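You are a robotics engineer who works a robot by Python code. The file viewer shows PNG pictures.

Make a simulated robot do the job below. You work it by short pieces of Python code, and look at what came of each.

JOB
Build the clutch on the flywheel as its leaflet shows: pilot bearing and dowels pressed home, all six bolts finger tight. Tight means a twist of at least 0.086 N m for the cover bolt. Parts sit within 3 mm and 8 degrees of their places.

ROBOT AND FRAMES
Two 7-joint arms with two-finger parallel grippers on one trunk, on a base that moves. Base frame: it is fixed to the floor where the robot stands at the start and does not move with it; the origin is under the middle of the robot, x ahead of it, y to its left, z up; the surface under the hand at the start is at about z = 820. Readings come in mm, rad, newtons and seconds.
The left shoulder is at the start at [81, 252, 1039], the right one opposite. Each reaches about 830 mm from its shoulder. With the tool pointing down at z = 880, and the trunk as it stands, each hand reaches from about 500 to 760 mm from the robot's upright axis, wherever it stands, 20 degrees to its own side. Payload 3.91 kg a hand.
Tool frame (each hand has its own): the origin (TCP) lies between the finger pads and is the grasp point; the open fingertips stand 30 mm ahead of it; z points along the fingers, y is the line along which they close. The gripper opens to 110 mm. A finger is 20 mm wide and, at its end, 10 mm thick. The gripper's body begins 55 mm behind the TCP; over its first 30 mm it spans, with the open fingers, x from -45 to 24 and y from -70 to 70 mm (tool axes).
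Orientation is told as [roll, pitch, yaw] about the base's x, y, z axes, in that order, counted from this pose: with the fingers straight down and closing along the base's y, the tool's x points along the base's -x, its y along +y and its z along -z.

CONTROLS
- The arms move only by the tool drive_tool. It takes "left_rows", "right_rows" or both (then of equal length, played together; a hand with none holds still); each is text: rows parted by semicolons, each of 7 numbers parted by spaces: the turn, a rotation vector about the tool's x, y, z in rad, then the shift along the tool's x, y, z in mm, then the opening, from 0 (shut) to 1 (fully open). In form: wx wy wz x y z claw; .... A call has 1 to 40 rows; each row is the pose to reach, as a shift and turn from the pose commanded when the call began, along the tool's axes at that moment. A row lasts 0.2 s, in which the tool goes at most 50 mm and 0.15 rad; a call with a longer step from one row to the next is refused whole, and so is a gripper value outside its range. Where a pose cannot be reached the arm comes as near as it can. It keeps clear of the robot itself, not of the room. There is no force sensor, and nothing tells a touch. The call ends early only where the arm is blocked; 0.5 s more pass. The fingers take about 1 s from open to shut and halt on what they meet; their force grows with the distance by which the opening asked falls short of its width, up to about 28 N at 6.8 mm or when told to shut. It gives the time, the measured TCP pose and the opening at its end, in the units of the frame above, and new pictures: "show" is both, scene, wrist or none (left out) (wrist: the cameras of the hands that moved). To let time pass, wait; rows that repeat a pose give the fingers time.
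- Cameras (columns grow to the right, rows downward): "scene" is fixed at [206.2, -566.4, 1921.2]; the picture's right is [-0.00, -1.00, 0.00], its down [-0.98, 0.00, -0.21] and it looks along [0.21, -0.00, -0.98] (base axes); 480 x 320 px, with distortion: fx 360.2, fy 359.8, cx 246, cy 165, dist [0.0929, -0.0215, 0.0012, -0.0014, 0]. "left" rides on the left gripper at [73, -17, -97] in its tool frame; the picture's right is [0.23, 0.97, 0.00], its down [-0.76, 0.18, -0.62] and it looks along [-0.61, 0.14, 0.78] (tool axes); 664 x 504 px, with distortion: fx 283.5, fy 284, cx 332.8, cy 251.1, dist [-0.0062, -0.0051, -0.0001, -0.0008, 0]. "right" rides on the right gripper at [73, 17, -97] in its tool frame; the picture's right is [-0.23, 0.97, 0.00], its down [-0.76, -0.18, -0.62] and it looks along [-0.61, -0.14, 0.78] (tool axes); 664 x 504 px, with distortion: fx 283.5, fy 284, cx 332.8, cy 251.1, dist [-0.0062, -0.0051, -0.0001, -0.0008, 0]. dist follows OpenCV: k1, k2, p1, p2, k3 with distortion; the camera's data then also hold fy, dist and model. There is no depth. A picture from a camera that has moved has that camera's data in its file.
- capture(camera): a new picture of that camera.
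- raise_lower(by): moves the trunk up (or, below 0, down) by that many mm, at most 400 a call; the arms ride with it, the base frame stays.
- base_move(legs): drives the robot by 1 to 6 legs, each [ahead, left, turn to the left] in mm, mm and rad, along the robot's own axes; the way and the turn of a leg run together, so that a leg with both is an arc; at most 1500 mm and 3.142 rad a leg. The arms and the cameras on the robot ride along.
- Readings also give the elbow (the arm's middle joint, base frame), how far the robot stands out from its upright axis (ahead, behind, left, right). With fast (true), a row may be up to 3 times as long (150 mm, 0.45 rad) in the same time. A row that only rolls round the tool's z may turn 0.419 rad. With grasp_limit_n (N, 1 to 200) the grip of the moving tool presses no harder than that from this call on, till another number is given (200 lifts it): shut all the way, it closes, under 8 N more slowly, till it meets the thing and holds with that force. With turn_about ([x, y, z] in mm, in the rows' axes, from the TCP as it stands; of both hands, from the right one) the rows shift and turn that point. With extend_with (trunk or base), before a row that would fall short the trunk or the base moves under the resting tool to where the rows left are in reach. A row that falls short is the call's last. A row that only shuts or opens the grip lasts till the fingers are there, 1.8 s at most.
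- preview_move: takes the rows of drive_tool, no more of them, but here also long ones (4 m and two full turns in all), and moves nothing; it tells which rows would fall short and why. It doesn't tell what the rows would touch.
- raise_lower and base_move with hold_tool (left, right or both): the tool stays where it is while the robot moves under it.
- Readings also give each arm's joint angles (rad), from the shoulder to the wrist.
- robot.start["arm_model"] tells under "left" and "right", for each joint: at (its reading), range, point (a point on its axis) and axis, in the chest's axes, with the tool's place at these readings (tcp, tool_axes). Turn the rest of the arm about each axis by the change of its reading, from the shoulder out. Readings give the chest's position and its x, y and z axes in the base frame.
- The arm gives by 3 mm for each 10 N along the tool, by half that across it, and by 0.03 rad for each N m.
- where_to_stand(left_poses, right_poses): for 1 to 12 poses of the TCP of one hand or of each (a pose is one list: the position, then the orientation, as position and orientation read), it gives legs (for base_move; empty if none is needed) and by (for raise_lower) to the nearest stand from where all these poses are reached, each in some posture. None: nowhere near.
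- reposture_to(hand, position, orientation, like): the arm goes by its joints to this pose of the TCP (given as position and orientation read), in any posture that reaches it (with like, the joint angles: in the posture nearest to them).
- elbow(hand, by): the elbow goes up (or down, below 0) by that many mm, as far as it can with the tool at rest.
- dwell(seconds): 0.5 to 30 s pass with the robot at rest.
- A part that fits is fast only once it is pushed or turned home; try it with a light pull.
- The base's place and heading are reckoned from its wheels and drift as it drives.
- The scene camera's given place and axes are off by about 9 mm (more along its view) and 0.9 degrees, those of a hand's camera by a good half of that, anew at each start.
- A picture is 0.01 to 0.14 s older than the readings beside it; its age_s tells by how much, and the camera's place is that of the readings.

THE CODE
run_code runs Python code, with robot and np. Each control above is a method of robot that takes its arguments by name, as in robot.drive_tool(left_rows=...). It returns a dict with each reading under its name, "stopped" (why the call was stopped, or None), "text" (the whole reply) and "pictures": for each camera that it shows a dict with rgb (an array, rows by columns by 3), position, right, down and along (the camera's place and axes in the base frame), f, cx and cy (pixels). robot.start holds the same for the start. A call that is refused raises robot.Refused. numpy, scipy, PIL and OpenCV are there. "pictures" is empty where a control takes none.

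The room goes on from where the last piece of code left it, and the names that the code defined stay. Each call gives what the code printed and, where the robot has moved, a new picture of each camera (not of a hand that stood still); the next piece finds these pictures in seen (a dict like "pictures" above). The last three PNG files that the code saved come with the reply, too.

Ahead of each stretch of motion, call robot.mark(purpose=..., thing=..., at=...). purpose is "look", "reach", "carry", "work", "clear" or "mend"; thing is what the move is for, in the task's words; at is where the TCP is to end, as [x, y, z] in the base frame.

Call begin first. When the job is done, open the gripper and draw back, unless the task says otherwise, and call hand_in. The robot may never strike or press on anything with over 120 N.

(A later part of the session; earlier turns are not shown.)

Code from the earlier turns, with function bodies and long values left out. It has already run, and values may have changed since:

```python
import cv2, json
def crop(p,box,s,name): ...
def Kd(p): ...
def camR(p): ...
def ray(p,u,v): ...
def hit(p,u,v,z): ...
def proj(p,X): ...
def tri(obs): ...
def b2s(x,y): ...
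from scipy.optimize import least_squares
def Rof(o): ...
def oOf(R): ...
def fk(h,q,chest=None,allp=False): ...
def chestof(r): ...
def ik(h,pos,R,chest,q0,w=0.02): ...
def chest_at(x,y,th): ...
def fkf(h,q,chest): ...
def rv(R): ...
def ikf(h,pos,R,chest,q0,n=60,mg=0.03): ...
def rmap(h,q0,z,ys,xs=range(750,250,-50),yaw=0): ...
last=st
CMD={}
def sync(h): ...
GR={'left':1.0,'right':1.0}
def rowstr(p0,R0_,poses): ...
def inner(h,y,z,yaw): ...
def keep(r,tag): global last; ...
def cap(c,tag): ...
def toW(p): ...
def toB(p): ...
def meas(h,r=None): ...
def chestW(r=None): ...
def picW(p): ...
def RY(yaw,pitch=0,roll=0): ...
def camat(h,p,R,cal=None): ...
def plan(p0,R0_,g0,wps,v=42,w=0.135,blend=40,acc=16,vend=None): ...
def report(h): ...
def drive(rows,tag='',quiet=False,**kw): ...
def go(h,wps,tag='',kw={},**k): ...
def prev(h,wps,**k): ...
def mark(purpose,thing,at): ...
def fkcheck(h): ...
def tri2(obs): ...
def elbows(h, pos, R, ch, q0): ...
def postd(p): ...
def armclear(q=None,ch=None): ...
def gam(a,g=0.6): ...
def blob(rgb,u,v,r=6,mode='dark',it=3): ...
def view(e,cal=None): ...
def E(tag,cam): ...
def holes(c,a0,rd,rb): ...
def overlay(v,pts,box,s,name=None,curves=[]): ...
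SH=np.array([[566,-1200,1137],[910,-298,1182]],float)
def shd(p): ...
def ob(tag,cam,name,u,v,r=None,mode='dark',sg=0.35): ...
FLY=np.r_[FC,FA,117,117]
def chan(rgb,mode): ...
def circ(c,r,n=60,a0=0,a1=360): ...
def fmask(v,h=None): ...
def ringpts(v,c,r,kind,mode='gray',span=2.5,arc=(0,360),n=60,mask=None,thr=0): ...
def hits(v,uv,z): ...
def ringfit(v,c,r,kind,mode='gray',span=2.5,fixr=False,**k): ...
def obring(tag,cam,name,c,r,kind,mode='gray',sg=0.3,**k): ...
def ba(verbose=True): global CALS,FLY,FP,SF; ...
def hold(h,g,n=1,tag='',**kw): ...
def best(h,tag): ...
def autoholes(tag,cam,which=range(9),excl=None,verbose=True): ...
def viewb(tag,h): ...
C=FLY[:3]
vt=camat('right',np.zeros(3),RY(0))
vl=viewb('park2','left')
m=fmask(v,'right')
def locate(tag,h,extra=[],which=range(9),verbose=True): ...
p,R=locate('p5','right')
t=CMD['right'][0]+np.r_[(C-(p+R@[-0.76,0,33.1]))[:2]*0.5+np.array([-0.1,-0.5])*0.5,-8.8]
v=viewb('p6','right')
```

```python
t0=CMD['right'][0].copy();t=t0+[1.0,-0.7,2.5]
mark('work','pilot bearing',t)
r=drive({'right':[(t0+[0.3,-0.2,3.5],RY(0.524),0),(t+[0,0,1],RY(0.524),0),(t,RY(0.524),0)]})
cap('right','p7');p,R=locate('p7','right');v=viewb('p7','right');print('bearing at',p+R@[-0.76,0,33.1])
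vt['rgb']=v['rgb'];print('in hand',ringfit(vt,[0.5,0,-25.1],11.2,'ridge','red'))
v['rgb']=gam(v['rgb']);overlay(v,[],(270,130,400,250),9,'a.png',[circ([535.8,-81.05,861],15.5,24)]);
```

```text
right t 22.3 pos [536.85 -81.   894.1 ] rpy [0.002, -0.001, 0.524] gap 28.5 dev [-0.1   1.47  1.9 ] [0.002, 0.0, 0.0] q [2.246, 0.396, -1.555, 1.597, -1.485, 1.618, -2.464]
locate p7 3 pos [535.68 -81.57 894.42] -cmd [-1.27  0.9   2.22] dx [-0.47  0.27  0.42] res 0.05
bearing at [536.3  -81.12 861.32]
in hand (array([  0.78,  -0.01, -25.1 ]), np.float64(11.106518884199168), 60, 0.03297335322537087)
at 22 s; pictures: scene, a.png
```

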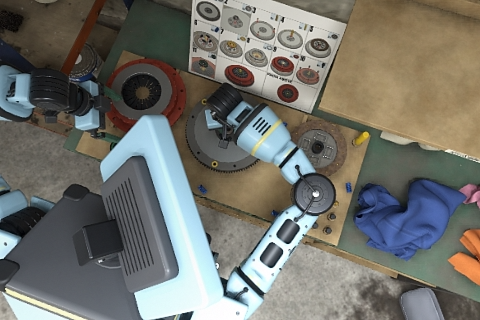

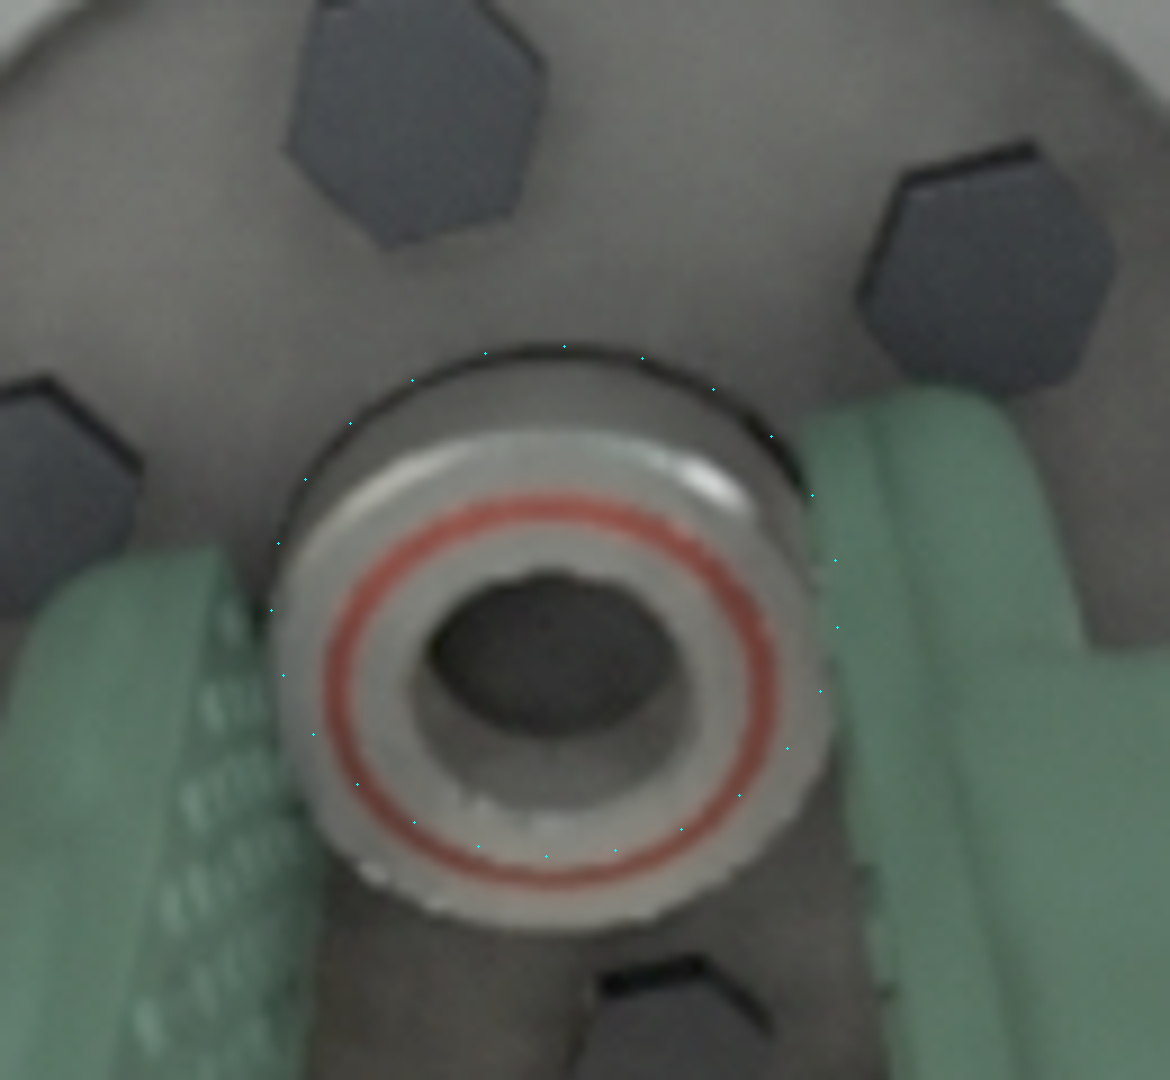

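```python
mark('clear','pilot bearing',CMD['right'][0])
r=hold('right',36/110,1)
cap('right','p8');p,R=locate('p8','right');v=viewb('p8','right')
for z in(869.3,866,863,861): print(z,ringfit(v,[535.8,-81,z],11.15,'ridge','red',span=3))
v['rgb']=gam(v['rgb']);overlay(v,[],(270,130,400,250),9,'a.png',[circ([535.8,-81.05,861],15.5,24)]);
```

```text
right t 22.9 pos [537.14 -83.77 895.1 ] rpy [0.0, -0.001, 0.524] gap 35.7 dev [ 0.19 -1.3   2.9 ] [0.001, -0.001, 0.0] q [2.248, 0.396, -1.555, 1.595, -1.487, 1.618, -2.466]
locate p8 3 pos [536.62 -82.34 894.34] -cmd [-0.33  0.13  2.14] dx [-0.29  0.64 -0.01] res 0.05
869.3 (array([532.11, -81.96, 869.3 ]), np.float64(10.47471901037178), 60, 0.024042649616923484)
866 (array([533.8 , -81.41, 866.  ]), np.float64(10.771096970760835), 60, 0.02477683974747169)
863 (array([535.34, -80.92, 863.  ]), np.float64(11.040479950947066), 60, 0.025381247896986814)
861 (array([536.37, -80.59, 861.  ]), np.float64(11.220079574742064), 60, 0.02580926093149216)
at 23 s; pictures: scene, right, a.png
```

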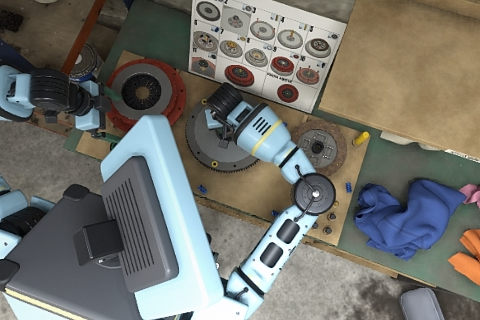

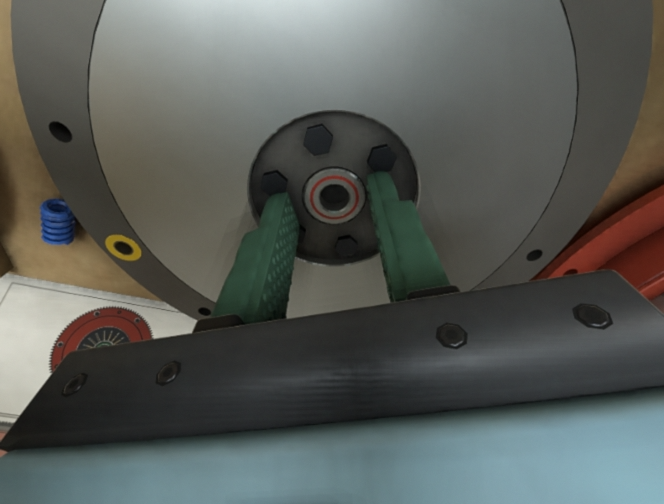

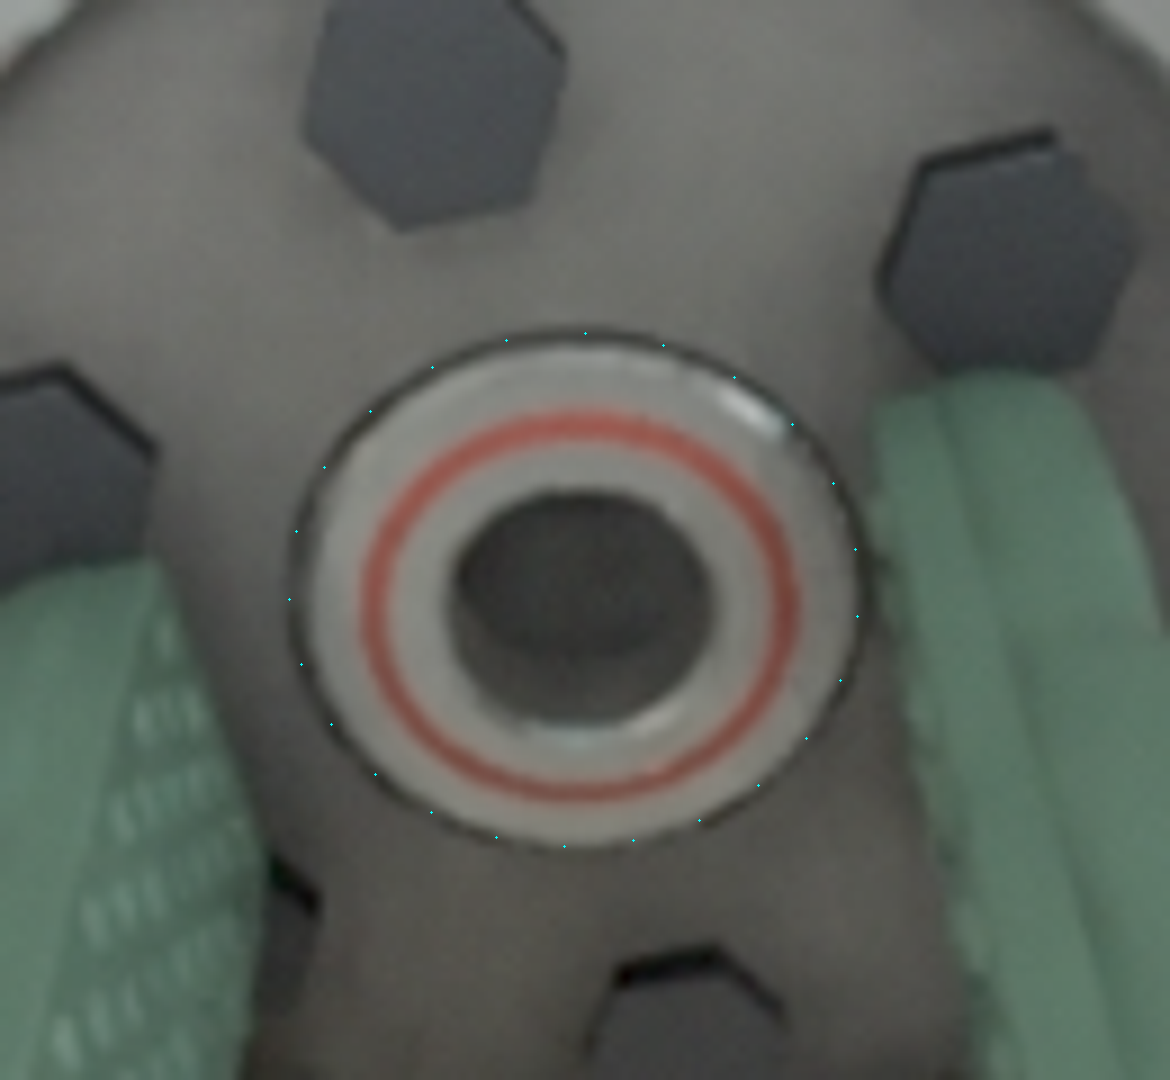

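```python
R30=RY(0.524);xy=np.array([536.3,-81.3])
mark('work','pilot bearing',[*xy,891])
rows=[([*xy,897],R30,30/110),([*xy,897],R30,0)]+[([*xy,z],R30,0) for z in(894,891,888,885,882,879.5,879.5)]
r=drive({'right':[(np.array(a),b,c) for a,b,c in rows]})
cap('right','p9');p,R=locate('p9','right');v=viewb('p9','right')
v['rgb']=gam(v['rgb']);overlay(v,[],(270,130,400,250),9,'a.png',[circ([535.8,-81.05,861],15.5,24)]);
```

```text
right t 25.0 pos [536.06 -80.87 891.  ] rpy [-0.0, -0.005, 0.526] gap 0.0 dev [-0.24  0.43 11.5 ] [0.003, -0.004, 0.002] q [2.239, 0.396, -1.571, 1.597, -1.494, 1.599, -2.466]
locate p9 2 pos [535.95 -82.11 890.78] -cmd [-0.35 -0.81 11.28] dx [-0.11 -0.22 -0.  ] res 0.05
at 25 s; pictures: scene, right, a.png
```

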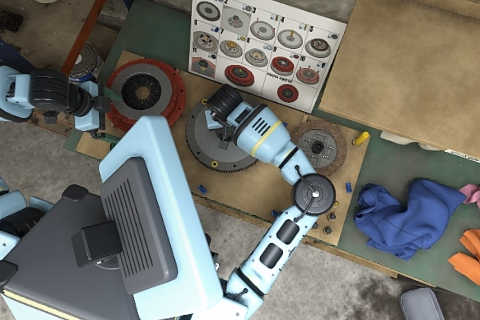

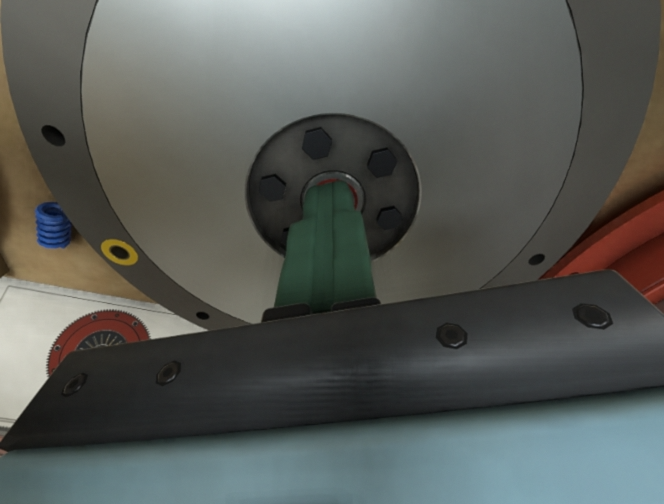

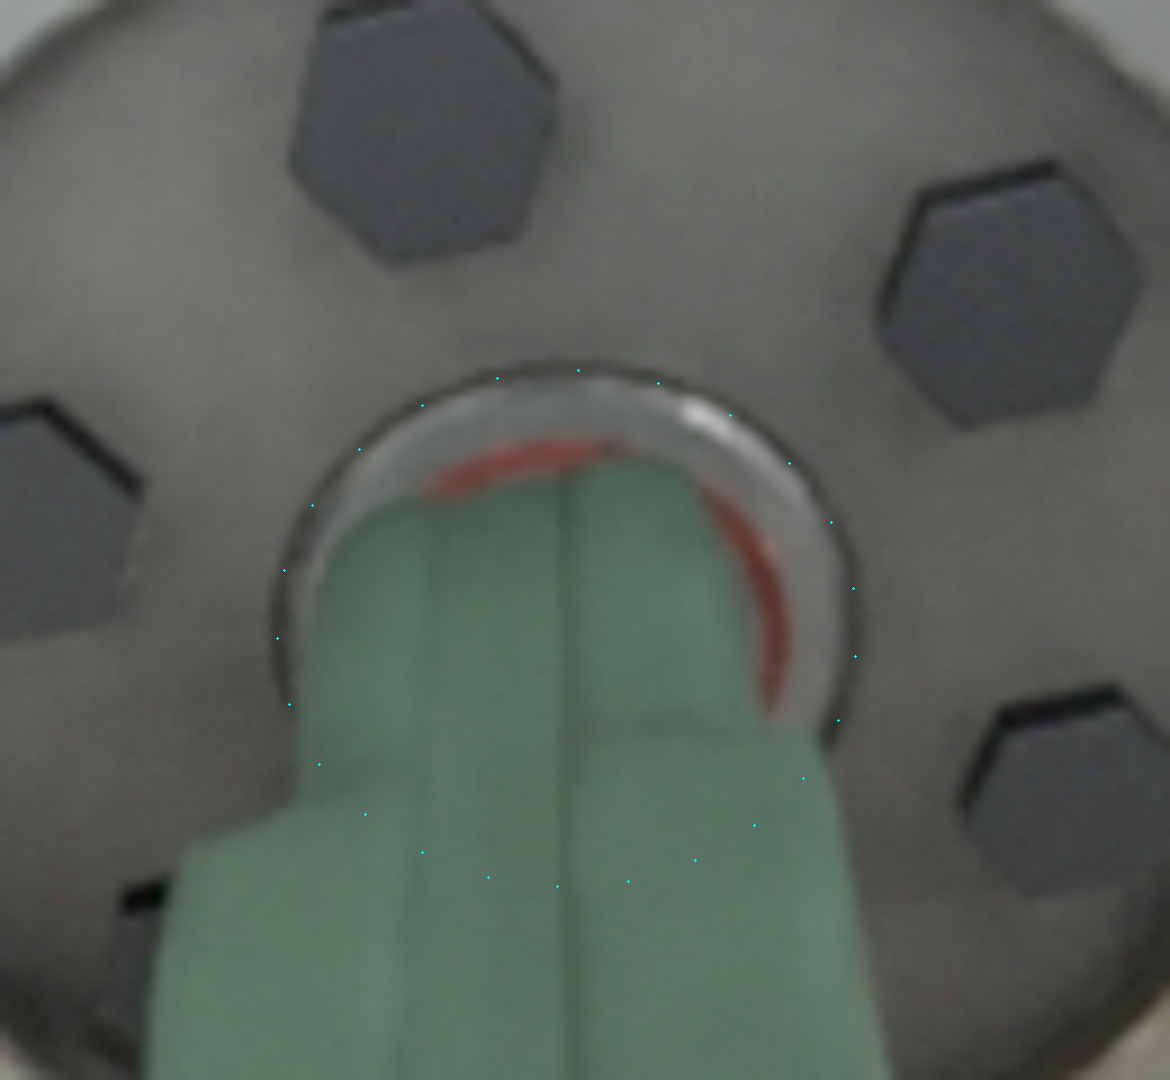

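```python
for tag in('p8','p9'):
    v=viewb(tag,'right');m=fmask(v,'right')
    cb,rb,n,res=ringfit(v,[535.8,-81.05,861],15.4,'valley',span=1.5,mask=m,arc=(100,300))
    print(tag,'gap ring',cb,rb,n,res)
    g=ringpts(v,[535.8,-81.05,861.5],11.15,'ridge','red',span=1.5,arc=(110,240),n=26);X=hits(v,g,861.5)
    print(np.round(np.hypot(*(X[:,:2]-cb[:2]).T),2).tolist())
a=np.hstack([E(t,'right')['p']['rgb'][160:200,300:370] for t in('p8','p9')]);crop(gam(a),(0,0,140,40),12,'a.png')
```

```text
p8 gap ring [535.89 -80.69 861.  ] 15.680381868889317 51 0.048622391995094105
[11.15, 11.15, 11.11, 11.06, 11.07, 11.07, 11.07, 11.03, 11.05, 11.0, 10.99, 10.96, 10.96, 10.93, 10.89, 10.94, 10.96, 10.93, 10.92, 10.91, 10.92, 10.95, 10.97, 11.0, 10.98, 11.04]
p9 gap ring [535.23 -81.03 861.  ] 15.302144876365666 55 0.09176984878656924
[10.95, 11.0, 10.95, 10.88, 10.88, 11.03, 10.98, 10.9, 11.01, 11.23, 11.54, 11.46, 11.17, 10.99, 10.86, 10.8, 10.82, 10.89, 10.89, 11.0, 11.15, 11.53]
at 25 s; pictures: a.png
```

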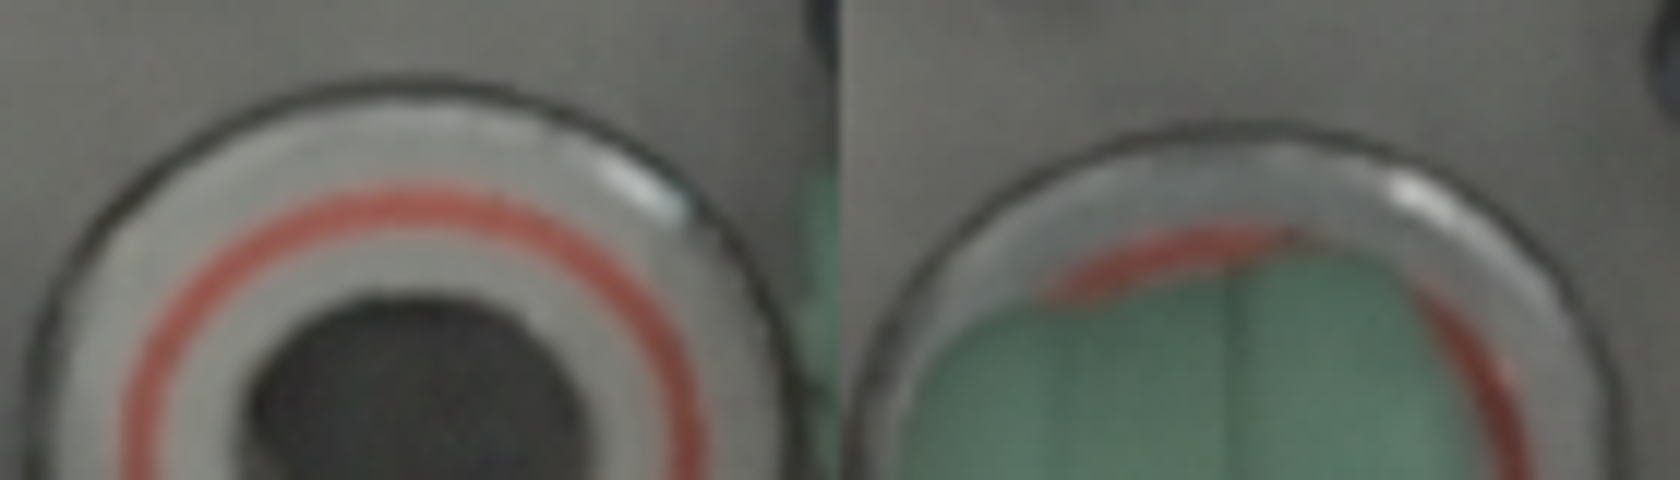

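```python
mark('work','pilot bearing',[*xy,890.5])
r=drive({'right':[(np.array([*xy,z]),R30,0) for z in(877,874.3)]})
if r['stopped']: sync('right')
cap('right','p10');p,R=locate('p10','right')
a=np.hstack([E(t,'right')['p']['rgb'][160:200,300:370] for t in('p9','p10')]);crop(gam(a),(0,0,140,40),12,'a.png')
# dowels
vr=viewb('p1','right');vl=viewb('b1','left');v2=viewb('p2','right');v3=view(E('p3','right'))
crop(gam(vr['rgb']),(60,140,240,240),7,'b.png');crop(gam(v3['rgb']),(0,200,160,300),7,'c.png')
```

```text
right t 25.7 pos [536.06 -80.87 891.  ] rpy [-0.002, -0.005, 0.526] gap 0.0 dev [-0.24  0.43 16.7 ] [0.001, -0.005, 0.002] q [2.239, 0.396, -1.571, 1.595, -1.496, 1.599, -2.468]
locate p10 2 pos [535.92 -82.11 890.68] -cmd [-0.38 -0.81 16.38] dx [-0.1  -0.19 -0.1 ] res 0.08
at 26 s; pictures: scene, a.png, b.png, c.png
```

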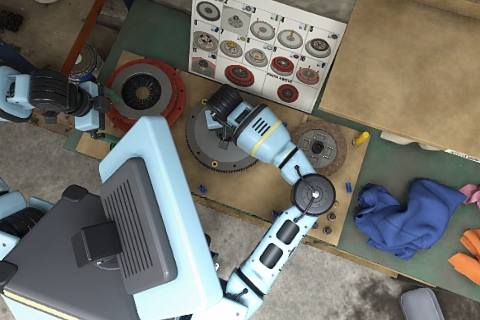

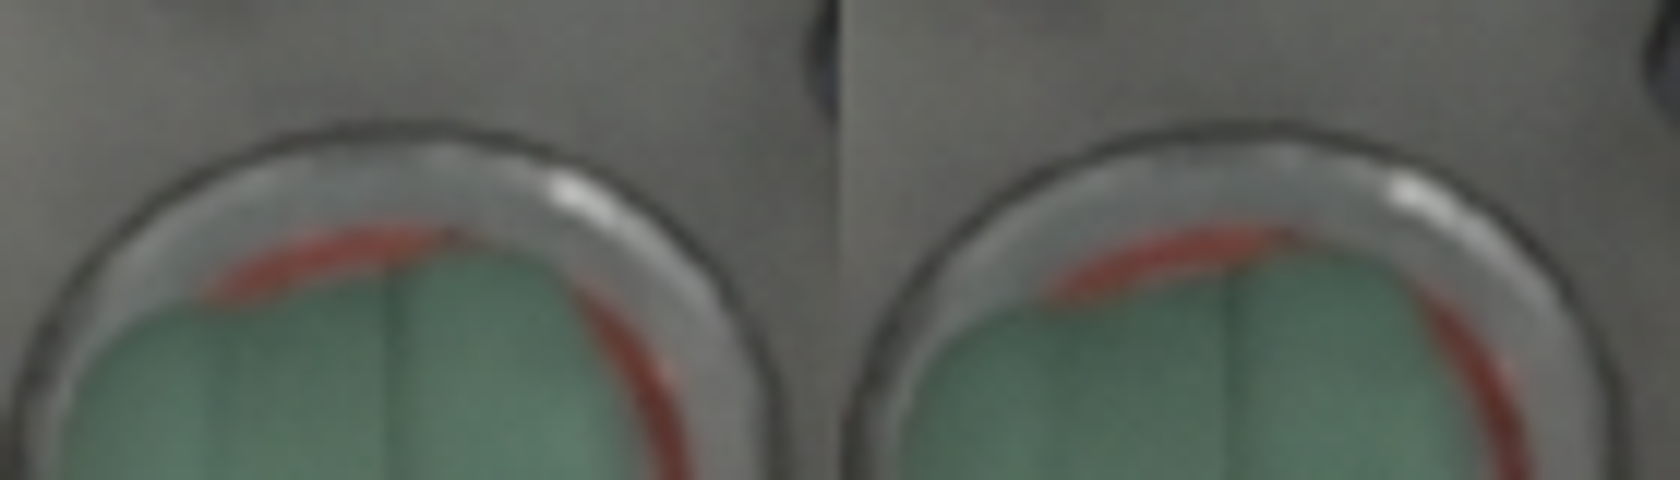

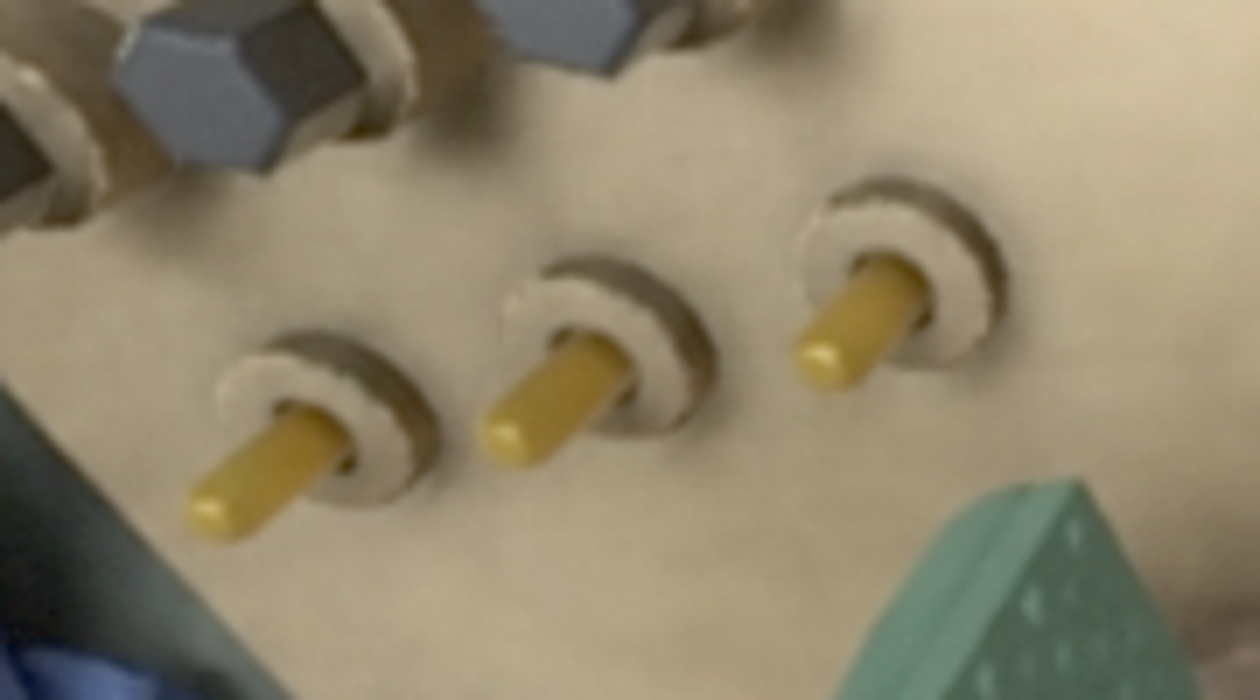

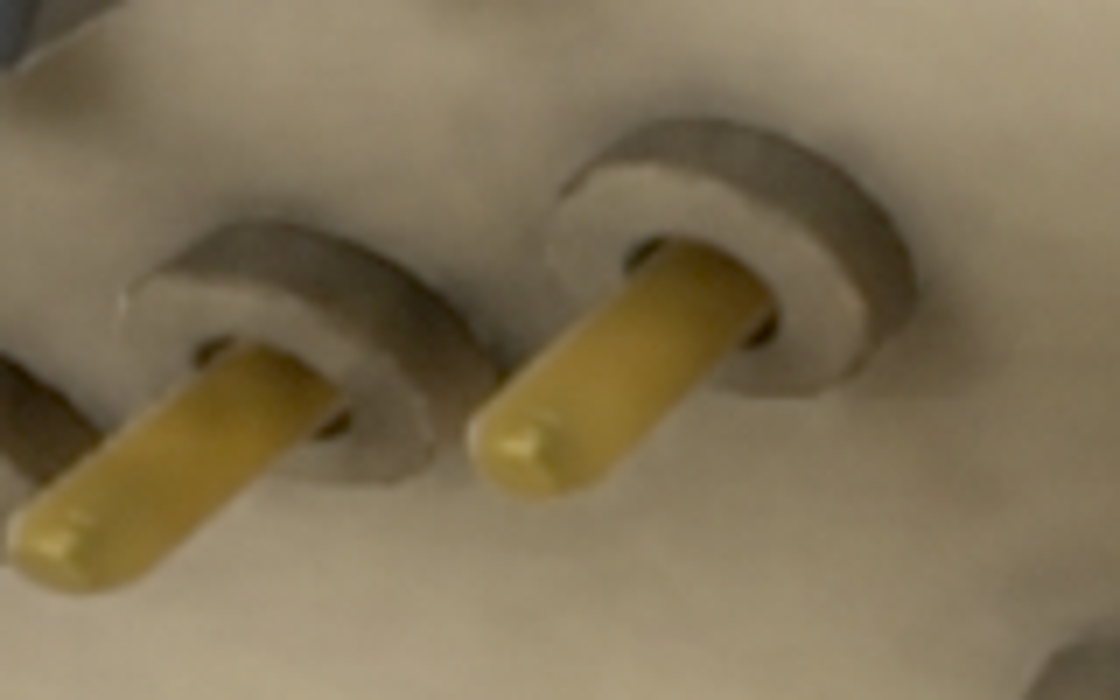

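```python
def cp(box,s,x,y): return box[0]+x/s-0.5,box[1]+y/s-0.5
vb=viewb('b1','right')
D={}
for k,(a,b,c,d) in {'d0':((824,360),(522,452),(590,578),(150,157)),'d1':((508,441),(52,551),(450,608),(29,130)),'d2':((214,517),None,(316,638),None)}.items():
    o=[(vr,*cp((60,140),7,*a)),(vb,*cp((230,60),5,*c))]
    if b:o.append((v3,*cp((0,200),7,*b)))
    if d:o.append((vl,*cp((0,0),3,*d)))
    X,res=tri(o);D[k]=X;print(k,X,np.round(res,2))
for k,a in{'d0':(893,288),'d1':(595,365),'d2':(315,438)}.items(): print(k,[hit(vr,*cp((60,140),7,*a),z) for z in(838,840)])
print(hit(v3,*cp((0,200),7,703,290),838),hit(v3,*cp((0,200),7,703,290),840))
for a in[(147,135.5),(92,151),(45,164),(93,66),(42,86)]: print('bolt',hit(vr,*a,868))
print(chestW()[0],toW(last['right_elbow']))
```

```text
d0 [ 437.47 -380.51  858.15] [0.25 0.46 0.12 0.52]
d1 [ 437.48 -420.33  858.51] [0.67 0.76 0.06 0.55]
d2 [ 437.12 -459.3   859.99] [0.89 0.89]
d0 [array([ 438.13, -381.72,  838.  ]), array([ 437.48, -380.43,  840.  ])]
d1 [array([ 438.73, -422.5 ,  838.  ]), array([ 438.07, -420.84,  840.  ])]
d2 [array([ 439.33, -463.14,  838.  ]), array([ 438.66, -461.11,  840.  ])]
[ 438.66 -382.07  838.  ] [ 437.66 -379.72  840.  ]
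bolt [ 394.1  -370.82  868.  ]
bolt [ 394.19 -413.21  868.  ]
bolt [ 393.96 -452.09  868.  ]
bolt [ 353.17 -377.02  868.  ]
bolt [ 354.14 -414.    868.  ]
[  63.21   -4.07 1053.  ] [ 397.95 -360.99 1066.6 ]
at 26 s; pictures: none, as the robot has not moved
```

```python
print('shelf corner',hit(view(E('blk','scene')),318.6,107.3,1180),hit(view(E('blk','scene')),479,158,1180))
def shclear(q=None):
    P=fkf('right',last['right_joint angles'] if q is None else q,chestW())[2]
    return min(shd(P[3]*(1-f)+P[5]*f) for f in np.linspace(0,1,25))
def simr(wps,h='right',**k):
    q=np.array(last[h+'_joint angles']);ch=chestW();m=1e9;em=0;q7=[]
    rows=plan(*CMD[h],GR[h],wps,**k)
    for p,R,g in rows:
        q,e=ikf(h,p,R,ch,q);em=max(em,e);q7.append(q[6])
        if h=='right': m=min(m,shclear(q))
        else:
            P=fkf('left',q,ch)[2];m=min(m,min(postd(P[3]*(1-f)+P[5]*f) for f in np.linspace(0,1,16)))
    r=robot.preview_move(**{h+'_rows':rowstr(*CMD[h],rows)})
    print('rows',len(rows),'clear %.0f ikerr %.1f'%(m,em),'q',q,'q7 %.2f..%.2f'%(min(q7),max(q7)),r['text'])
    return m
t=np.array([437.6,-380.5,903])
mark('reach','dowel',t)
wps=[([*xy,893],R30,0,14),([*xy,945],R30,0.05),([437.6,-380.5,945],RY(0),24/110),(t,RY(0),24/110,25)]
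simr(wps,blend=30)
r=go('right',wps,blend=30);cap('right','d0a')
v=view(E('d0a','right'));v['rgb']=gam(v['rgb'],0.8)
overlay(v,[D['d0'],D['d1']],(200,100,440,280),6,'a.png',[circ([437.6,-380.5,839.5],12.5,30)]);
```

```text
shelf corner [ 562.46 -298.14 1180.  ] [ 569.34 -638.07 1180.  ]
rows 13 clear 96 ikerr 0.2 q [ 2.28  1.3  -1.56  2.06 -1.47  1.68 -2.38] q7 -2.47..-2.32 every row is in reach
right t 28.9 pos [ 438.25 -380.65  902.6 ] rpy [-0.002, 0.002, 0.002] gap 24.2 dev [ 0.65 -0.15 -0.4 ] [-0.002, 0.002, 0.002] q [2.271, 1.302, -1.532, 2.059, -1.475, 1.689, -2.382]
at 29 s; pictures: scene, right, a.png
```

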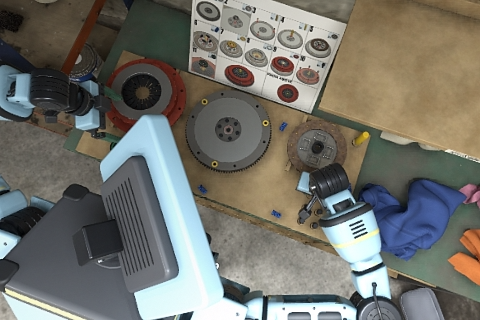

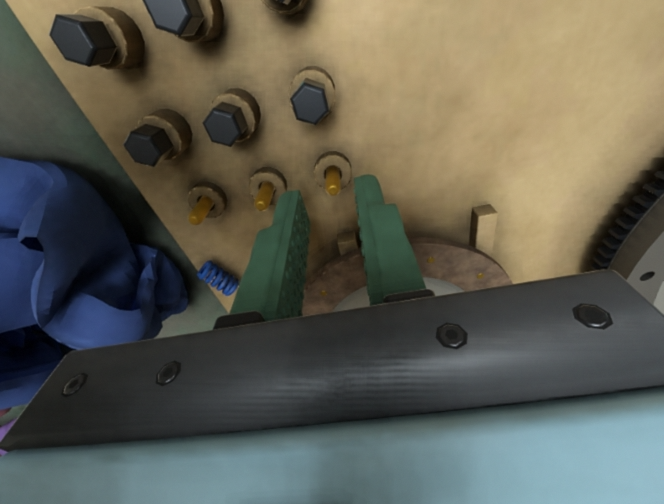

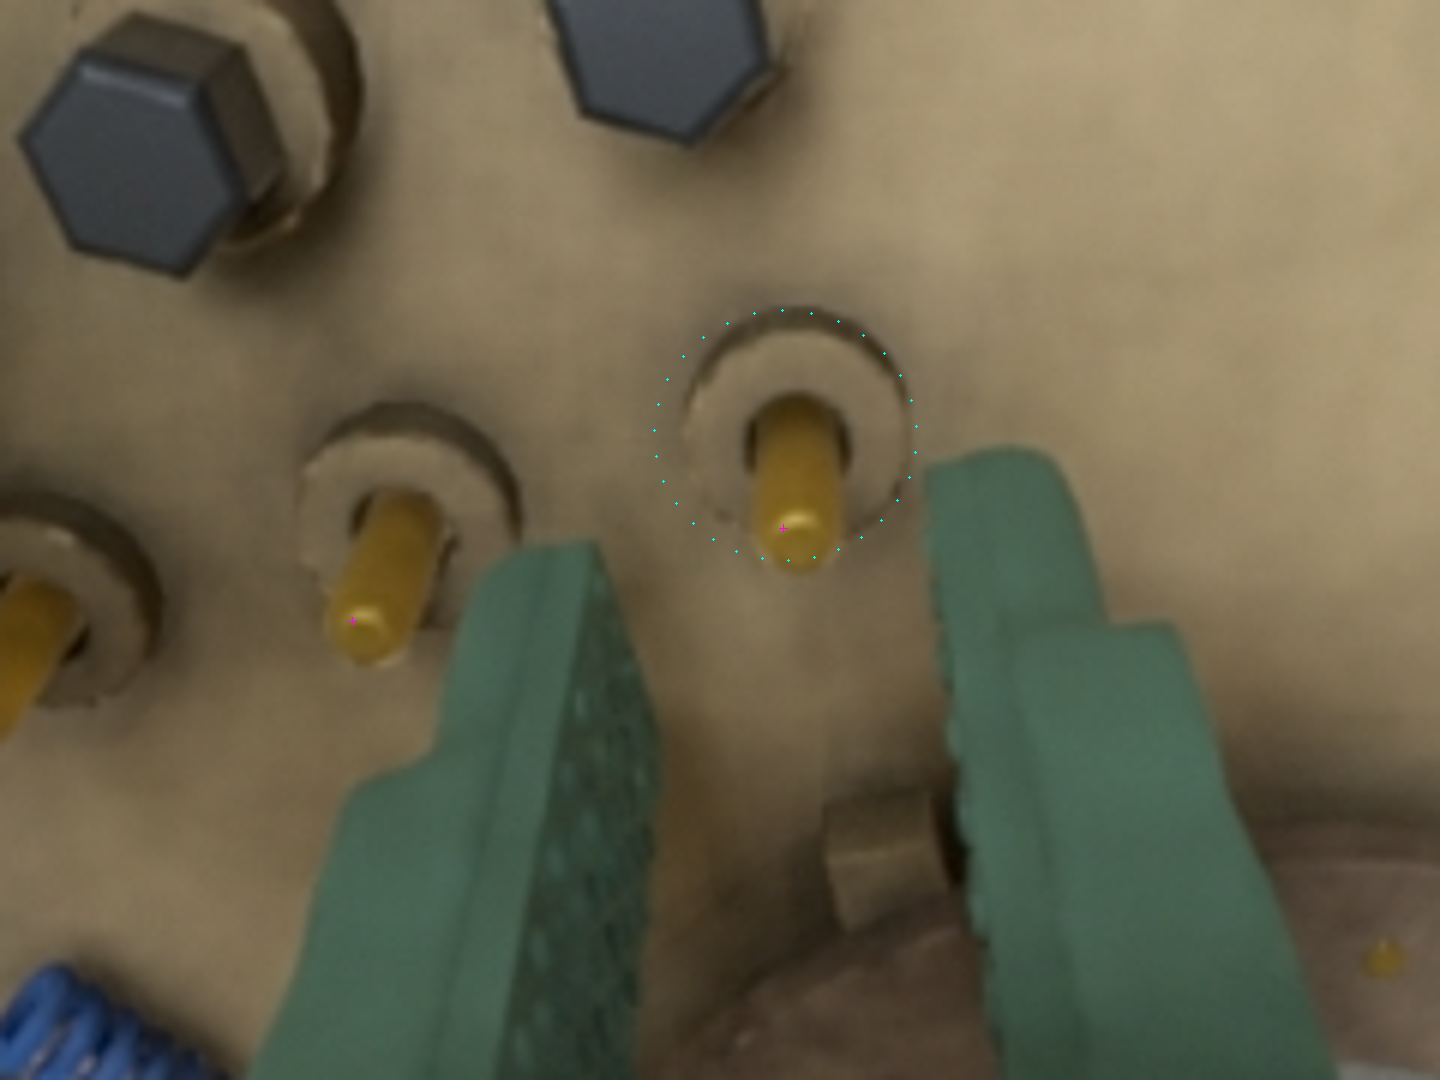

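```python
SH[0,0]=562
bx=(200,100)
ob('d0a','right','d0',*cp(bx,6,800,543),sg=.6);ob('d0a','right','d1',*cp(bx,6,363,634),sg=.6)
ob('p1','right','d0',*cp((60,140),7,824,362),sg=.6);ob('p1','right','d1',*cp((60,140),7,508,441),sg=.6);ob('p1','right','d2',*cp((60,140),7,214,517),sg=.6)
ob('p3','right','d0',*cp((0,200),7,520,458),sg=.8);ob('p3','right','d1',*cp((0,200),7,52,555),sg=.8)
ob('b1','right','d0',*cp((230,60),5,590,578),sg=.6);ob('b1','right','d1',*cp((230,60),5,450,608),sg=.6);ob('b1','right','d2',*cp((230,60),5,316,638),sg=.6)
ob('d0a','right','d2',196.2,219.2,sg=1)
ob('d0a','right','hd0',*cp(bx,6,798,436),sg=.5);ob('p1','right','hd0',*cp((60,140),7,890,290),sg=.6);ob('p3','right','hd0',*cp((0,200),7,703,290),sg=.8)
ob('d0a','right','hd1',*cp(bx,6,403,531),sg=.5);ob('p1','right','hd1',*cp((60,140),7,594,365),sg=.6);ob('p3','right','hd1',*cp((0,200),7,273,389),sg=.8)
autoholes('d0a','right');autoholes('p5','right',verbose=False)
ba()
print(best('right','d0a')[0]-CMD['right'][0])
```

```text
b1 left 10 rms 0.24 [] [ 0.16  0.16 -0.1 ]
park2 left 6 rms 0.24 [] [ 0.38  0.08 -0.01]
park left 5 rms 0.11 [] [-0.24 -0.01  0.07]
b1 right 9 rms 0.35 [] [ 0.74  0.06 -0.11]
s right 9 rms 0.24 [] [ 0.21  0.04 -0.16]
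s left 4 rms 0.08 [] [-0.21 -0.04 -0.06]
blk scene 10 rms 0.10 [] [ 0. -0. -0.]
p1 right 9 rms 0.26 [] [-0.47 -0.06  0.18]
p2 right 2 rms 0.07 [] [-0.17  0.13 -0.23]
p4 right 4 rms 0.06 [] [-0.18  0.32  0.36]
d0a right 5 rms 0.63 [] [-0.38 -0.53 -0.01]
p3 right 4 rms 0.51 [] [-0.1  -0.12  0.15]
p5 right 4 rms 0.04 [] [ 0.4  -0.09 -0.04]
fingers right [[0.1, 0.9], [-0.0, -0.3], [0.0, -0.4], [0.2, -0.5], [-0.1, -0.5], [-0.2, -0.1], [0.2, 1.7]]
fingers left [[-0.4, 0.0], [0.3, 0.1], [-0.2, 0.0], [-0.0, -0.1]]
right [-7.86 -1.23  5.34] [-0.002, -0.0063, -0.0031] sd [0.37 0.22 0.82] [0.0012, 0.0014, 0.0012]
left [-1.44 -0.88 -1.1 ] [-0.0016, 0.0028, -0.0012] sd [0.43 0.28 0.79] [0.0013, 0.0016, 0.0012]
scene [-1.84  2.37  0.02] [-0.0033, 0.0052, 0.0052] sd [8.55 8.71 4.91] [0.0079, 0.0081, 0.0033]
fly [535.8  -80.91 866.4 ] 180.57151980376955 [116.05 115.98] sd [0.38 0.25 0.83 0.   0.15 0.15] FP [ 0.04  9.72  0.84 29.36]
{'d0': [437.6, -379.8, 859.3], 'd1': [437.8, -420.0, 859.3], 'd2': [437.8, -458.2, 860.4], 'hd0': [437.2, -379.8, 840.1], 'hd1': [438.0, -419.9, 840.1], 'pilot': [444.6, -259.4, 840.4]}
[-0.27 -0.29 -0.72]
at 29 s; pictures: none, as the robot has not moved
```

```python
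t=np.array([437.6,-379.5,877.5]);mark('reach','dowel',t)
rows=plan(*CMD['right'],GR['right'],[(t,RY(0),18/110)],v=14,acc=8)+[(t,RY(0),0.0)]
r=drive({'right':rows});cap('right','d0b');print(E('d0b','right')['r']['right_finger_gap'])
H=holes(FLY[:3],*FLY[3:]);print(H[:3])
if 5<last['right_finger_gap']<9:
    t2=H[0]+[0,0,45+14];mark('carry','dowel',t2-[0,0,20])
    r=go('right',[(t+[0,0,14],RY(0),0,12),(t+[0,0,65],RY(0),0),(t2+[0,0,17],RY(0),0),(t2,RY(0),0,20)],blend=14)
    cap('right','d0c');p,R=locate('d0c','right')
a=np.hstack([E(t,'right')['p']['rgb'][140:260,280:390] for t in('d0b','d0c')]);crop(gam(a,0.7),(0,0,220,120),8,'a.png')
```

```text
right t 30.5 pos [ 438.3  -379.35  876.2 ] rpy [-0.002, 0.004, 0.002] gap 6.8 dev [ 0.7   0.15 -1.3 ] [-0.002, 0.004, 0.002] q [2.217, 1.306, -1.552, 2.068, -1.52, 1.634, -2.379]
6.8
[array([419.75, -82.07, 866.4 ]), array([ 594.82, -180.83,  866.4 ]), array([592.82,  20.16, 866.4 ])]
right t 33.4 pos [419.44 -81.24 925.1 ] rpy [0.0, 0.004, 0.001] gap 6.8 dev [-0.32  0.82 -0.3 ] [-0.0, 0.004, 0.001] q [2.346, 0.49, -1.55, 2.032, -1.368, 1.595, -1.6]
locate d0c 2 pos [419.33 -80.99 924.59] -cmd [-0.42  1.08 -0.82] dx [-0.77  0.48 -0.34] res 0.05
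at 33 s; pictures: scene, right, a.png
```

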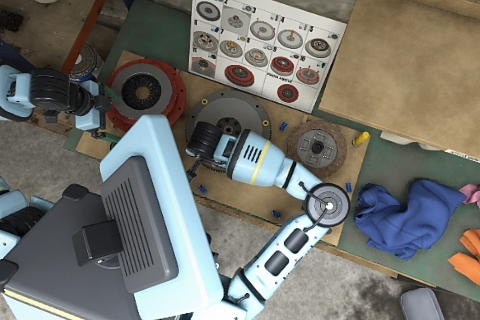

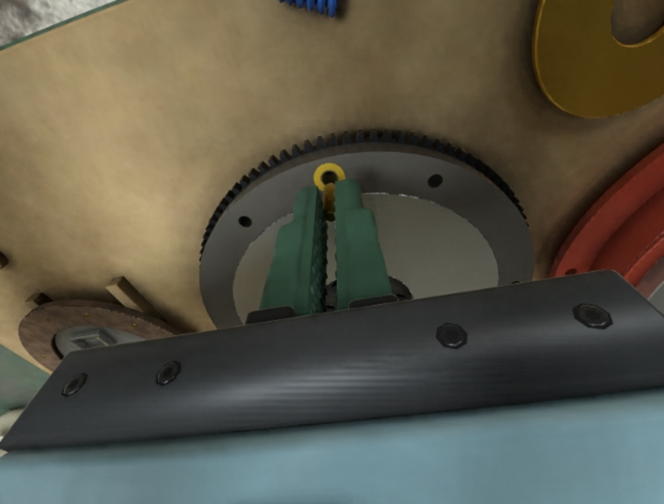

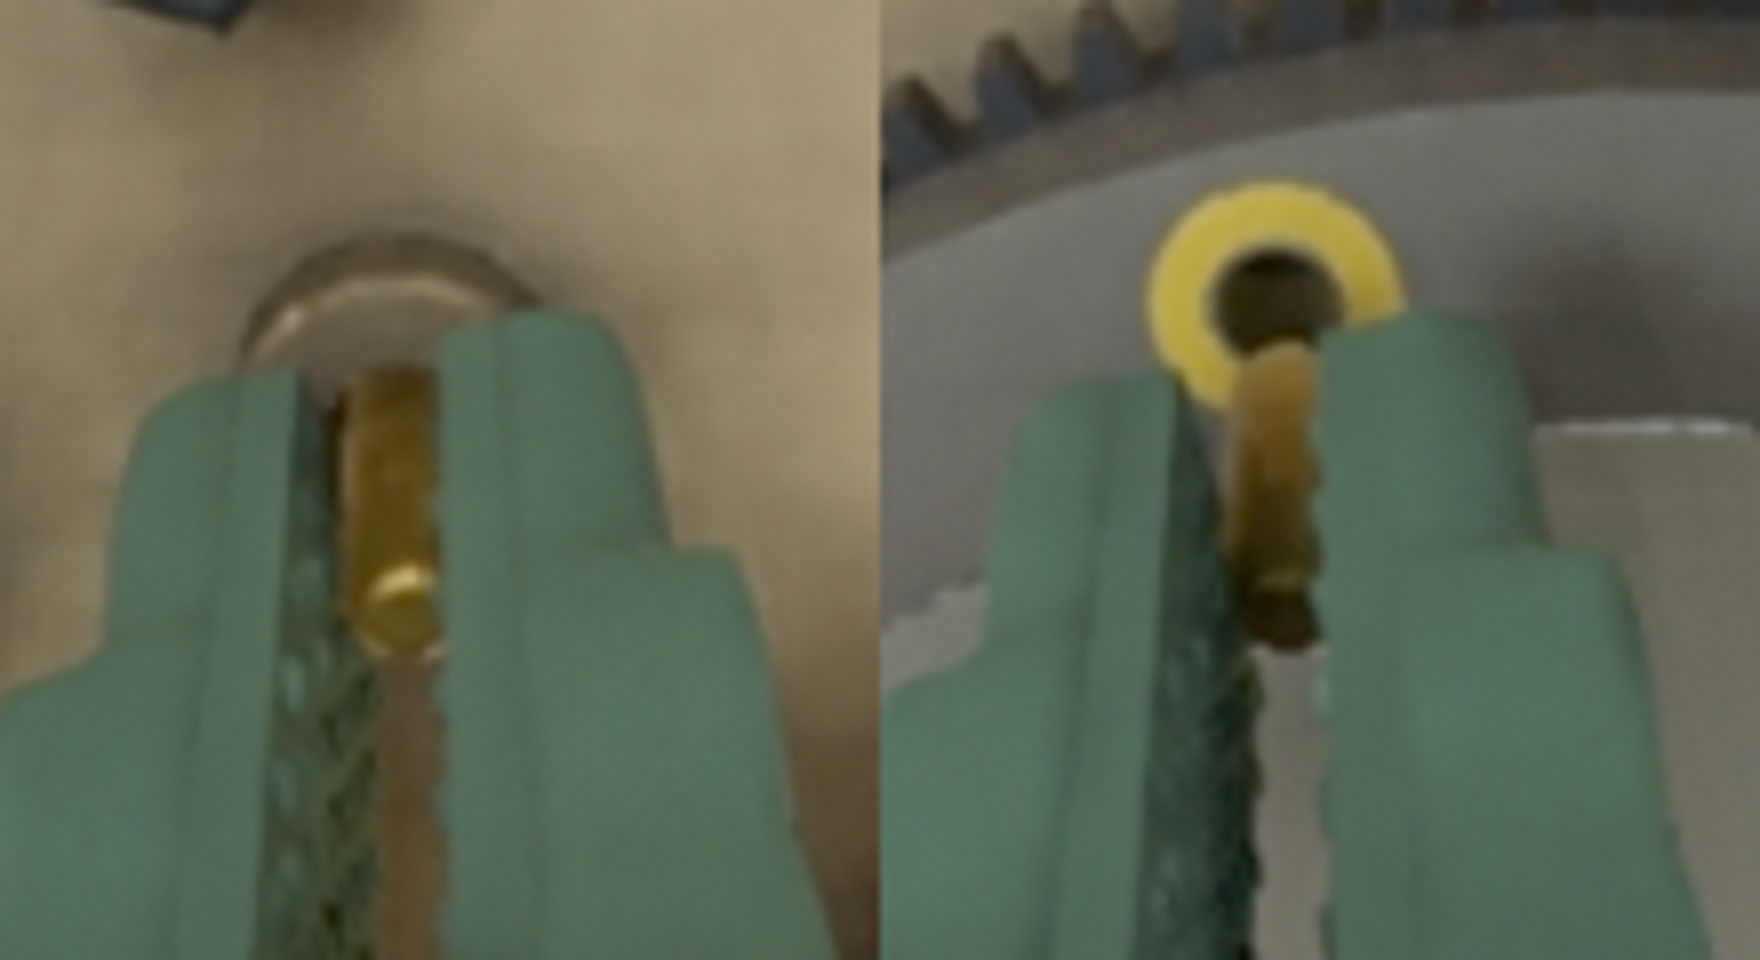

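```python
v=view(E('d0b','right'));p,R=E('d0b','right')['pose'];print('pose',p)
top=hit(v,*cp((280,140),8,402,617),859.4);print('top',top,R.T@(top-p))
c,rr,n,res=ringfit(v,[437.4,-379.8,840.1],10.8,'down',arc=(140,235),span=1.5,fixr=True,n=20);print('holder',c,R.T@(c-p),n,res)
print('holder r',ringfit(viewb('d0a','right'),[437.4,-379.8,840.1],10.8,'down',arc=(110,250),span=1.5))
v=viewb('d0c','right');m=fmask(v,'right');print('ring',ringfit(v,H[0],9,'down','yellow',arc=(100,270)),H[0])
p,R=best('right','d0c');v['rgb']=gam(v['rgb'],.7)
overlay(v,[],(300,150,360,230),12,'a.png',[circ(p+R@[0.5,0,45],2.6,20),circ(p+R@[0.5,0,42.5],4,20),circ(p+R@[0.5,0,17.5],2.6,20),circ(H[0],4.5,20)]);
```

```text
pose [ 437.58 -379.3   876.59]
top [ 438.27 -379.77  859.4 ] [-0.75 -0.44 17.19]
holder [ 437.28 -379.73  840.1 ] [ 0.19 -0.36 36.49] 20 0.060967766397453715
holder r (array([ 437.19, -379.83,  840.1 ]), np.float64(10.417931335482145), 60, 0.0689421124432581)
ring (array([419.82, -82.08, 866.4 ]), np.float64(8.75062528236713), 60, 0.016384752636498412) [419.75 -82.07 866.4 ]
at 33 s; pictures: a.png
```

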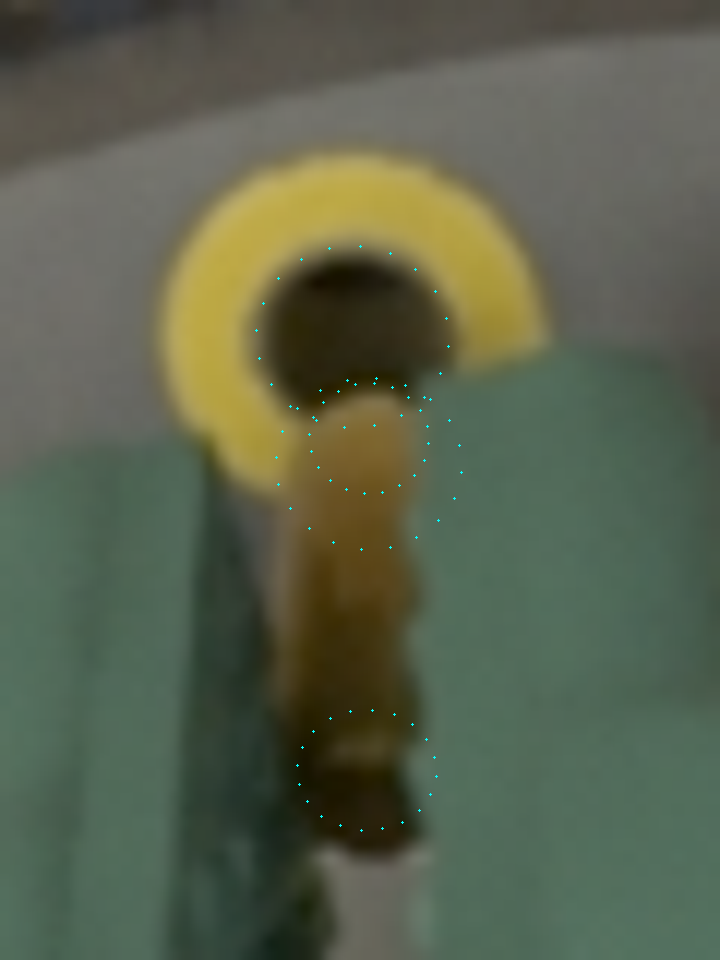

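```python
xy=np.array([420.0,-82.8]);mark('work','dowel',[*xy,903])
r=go('right',[([*xy,915],RY(0),0,8),([*xy,905],RY(0),0,4)],acc=5,blend=1)
cap('right','d0d');p,R=locate('d0d','right')
def look(tags,box=(280,140,390,260),s=6,h='right',g=0.7,name='a.png'):
    a=np.hstack([E(t,h)['p']['rgb'][box[1]:box[3],box[0]:box[2]] for t in tags]);crop(gam(a,g),(0,0,a.shape[1],a.shape[0]),s,name)
look(['d0c','d0d'])
```

```text
right t 34.7 pos [419.34 -82.13 906.4 ] rpy [-0.002, 0.002, 0.002] gap 6.8 dev [-0.66  0.67  1.4 ] [-0.002, 0.002, 0.002] q [2.314, 0.494, -1.571, 2.042, -1.408, 1.576, -1.597]
locate d0d 2 pos [419.69 -81.99 906.26] -cmd [-0.31  0.81  1.26] dx [0.05 0.07 0.15] res 0.04
at 35 s; pictures: scene, right, a.png
```

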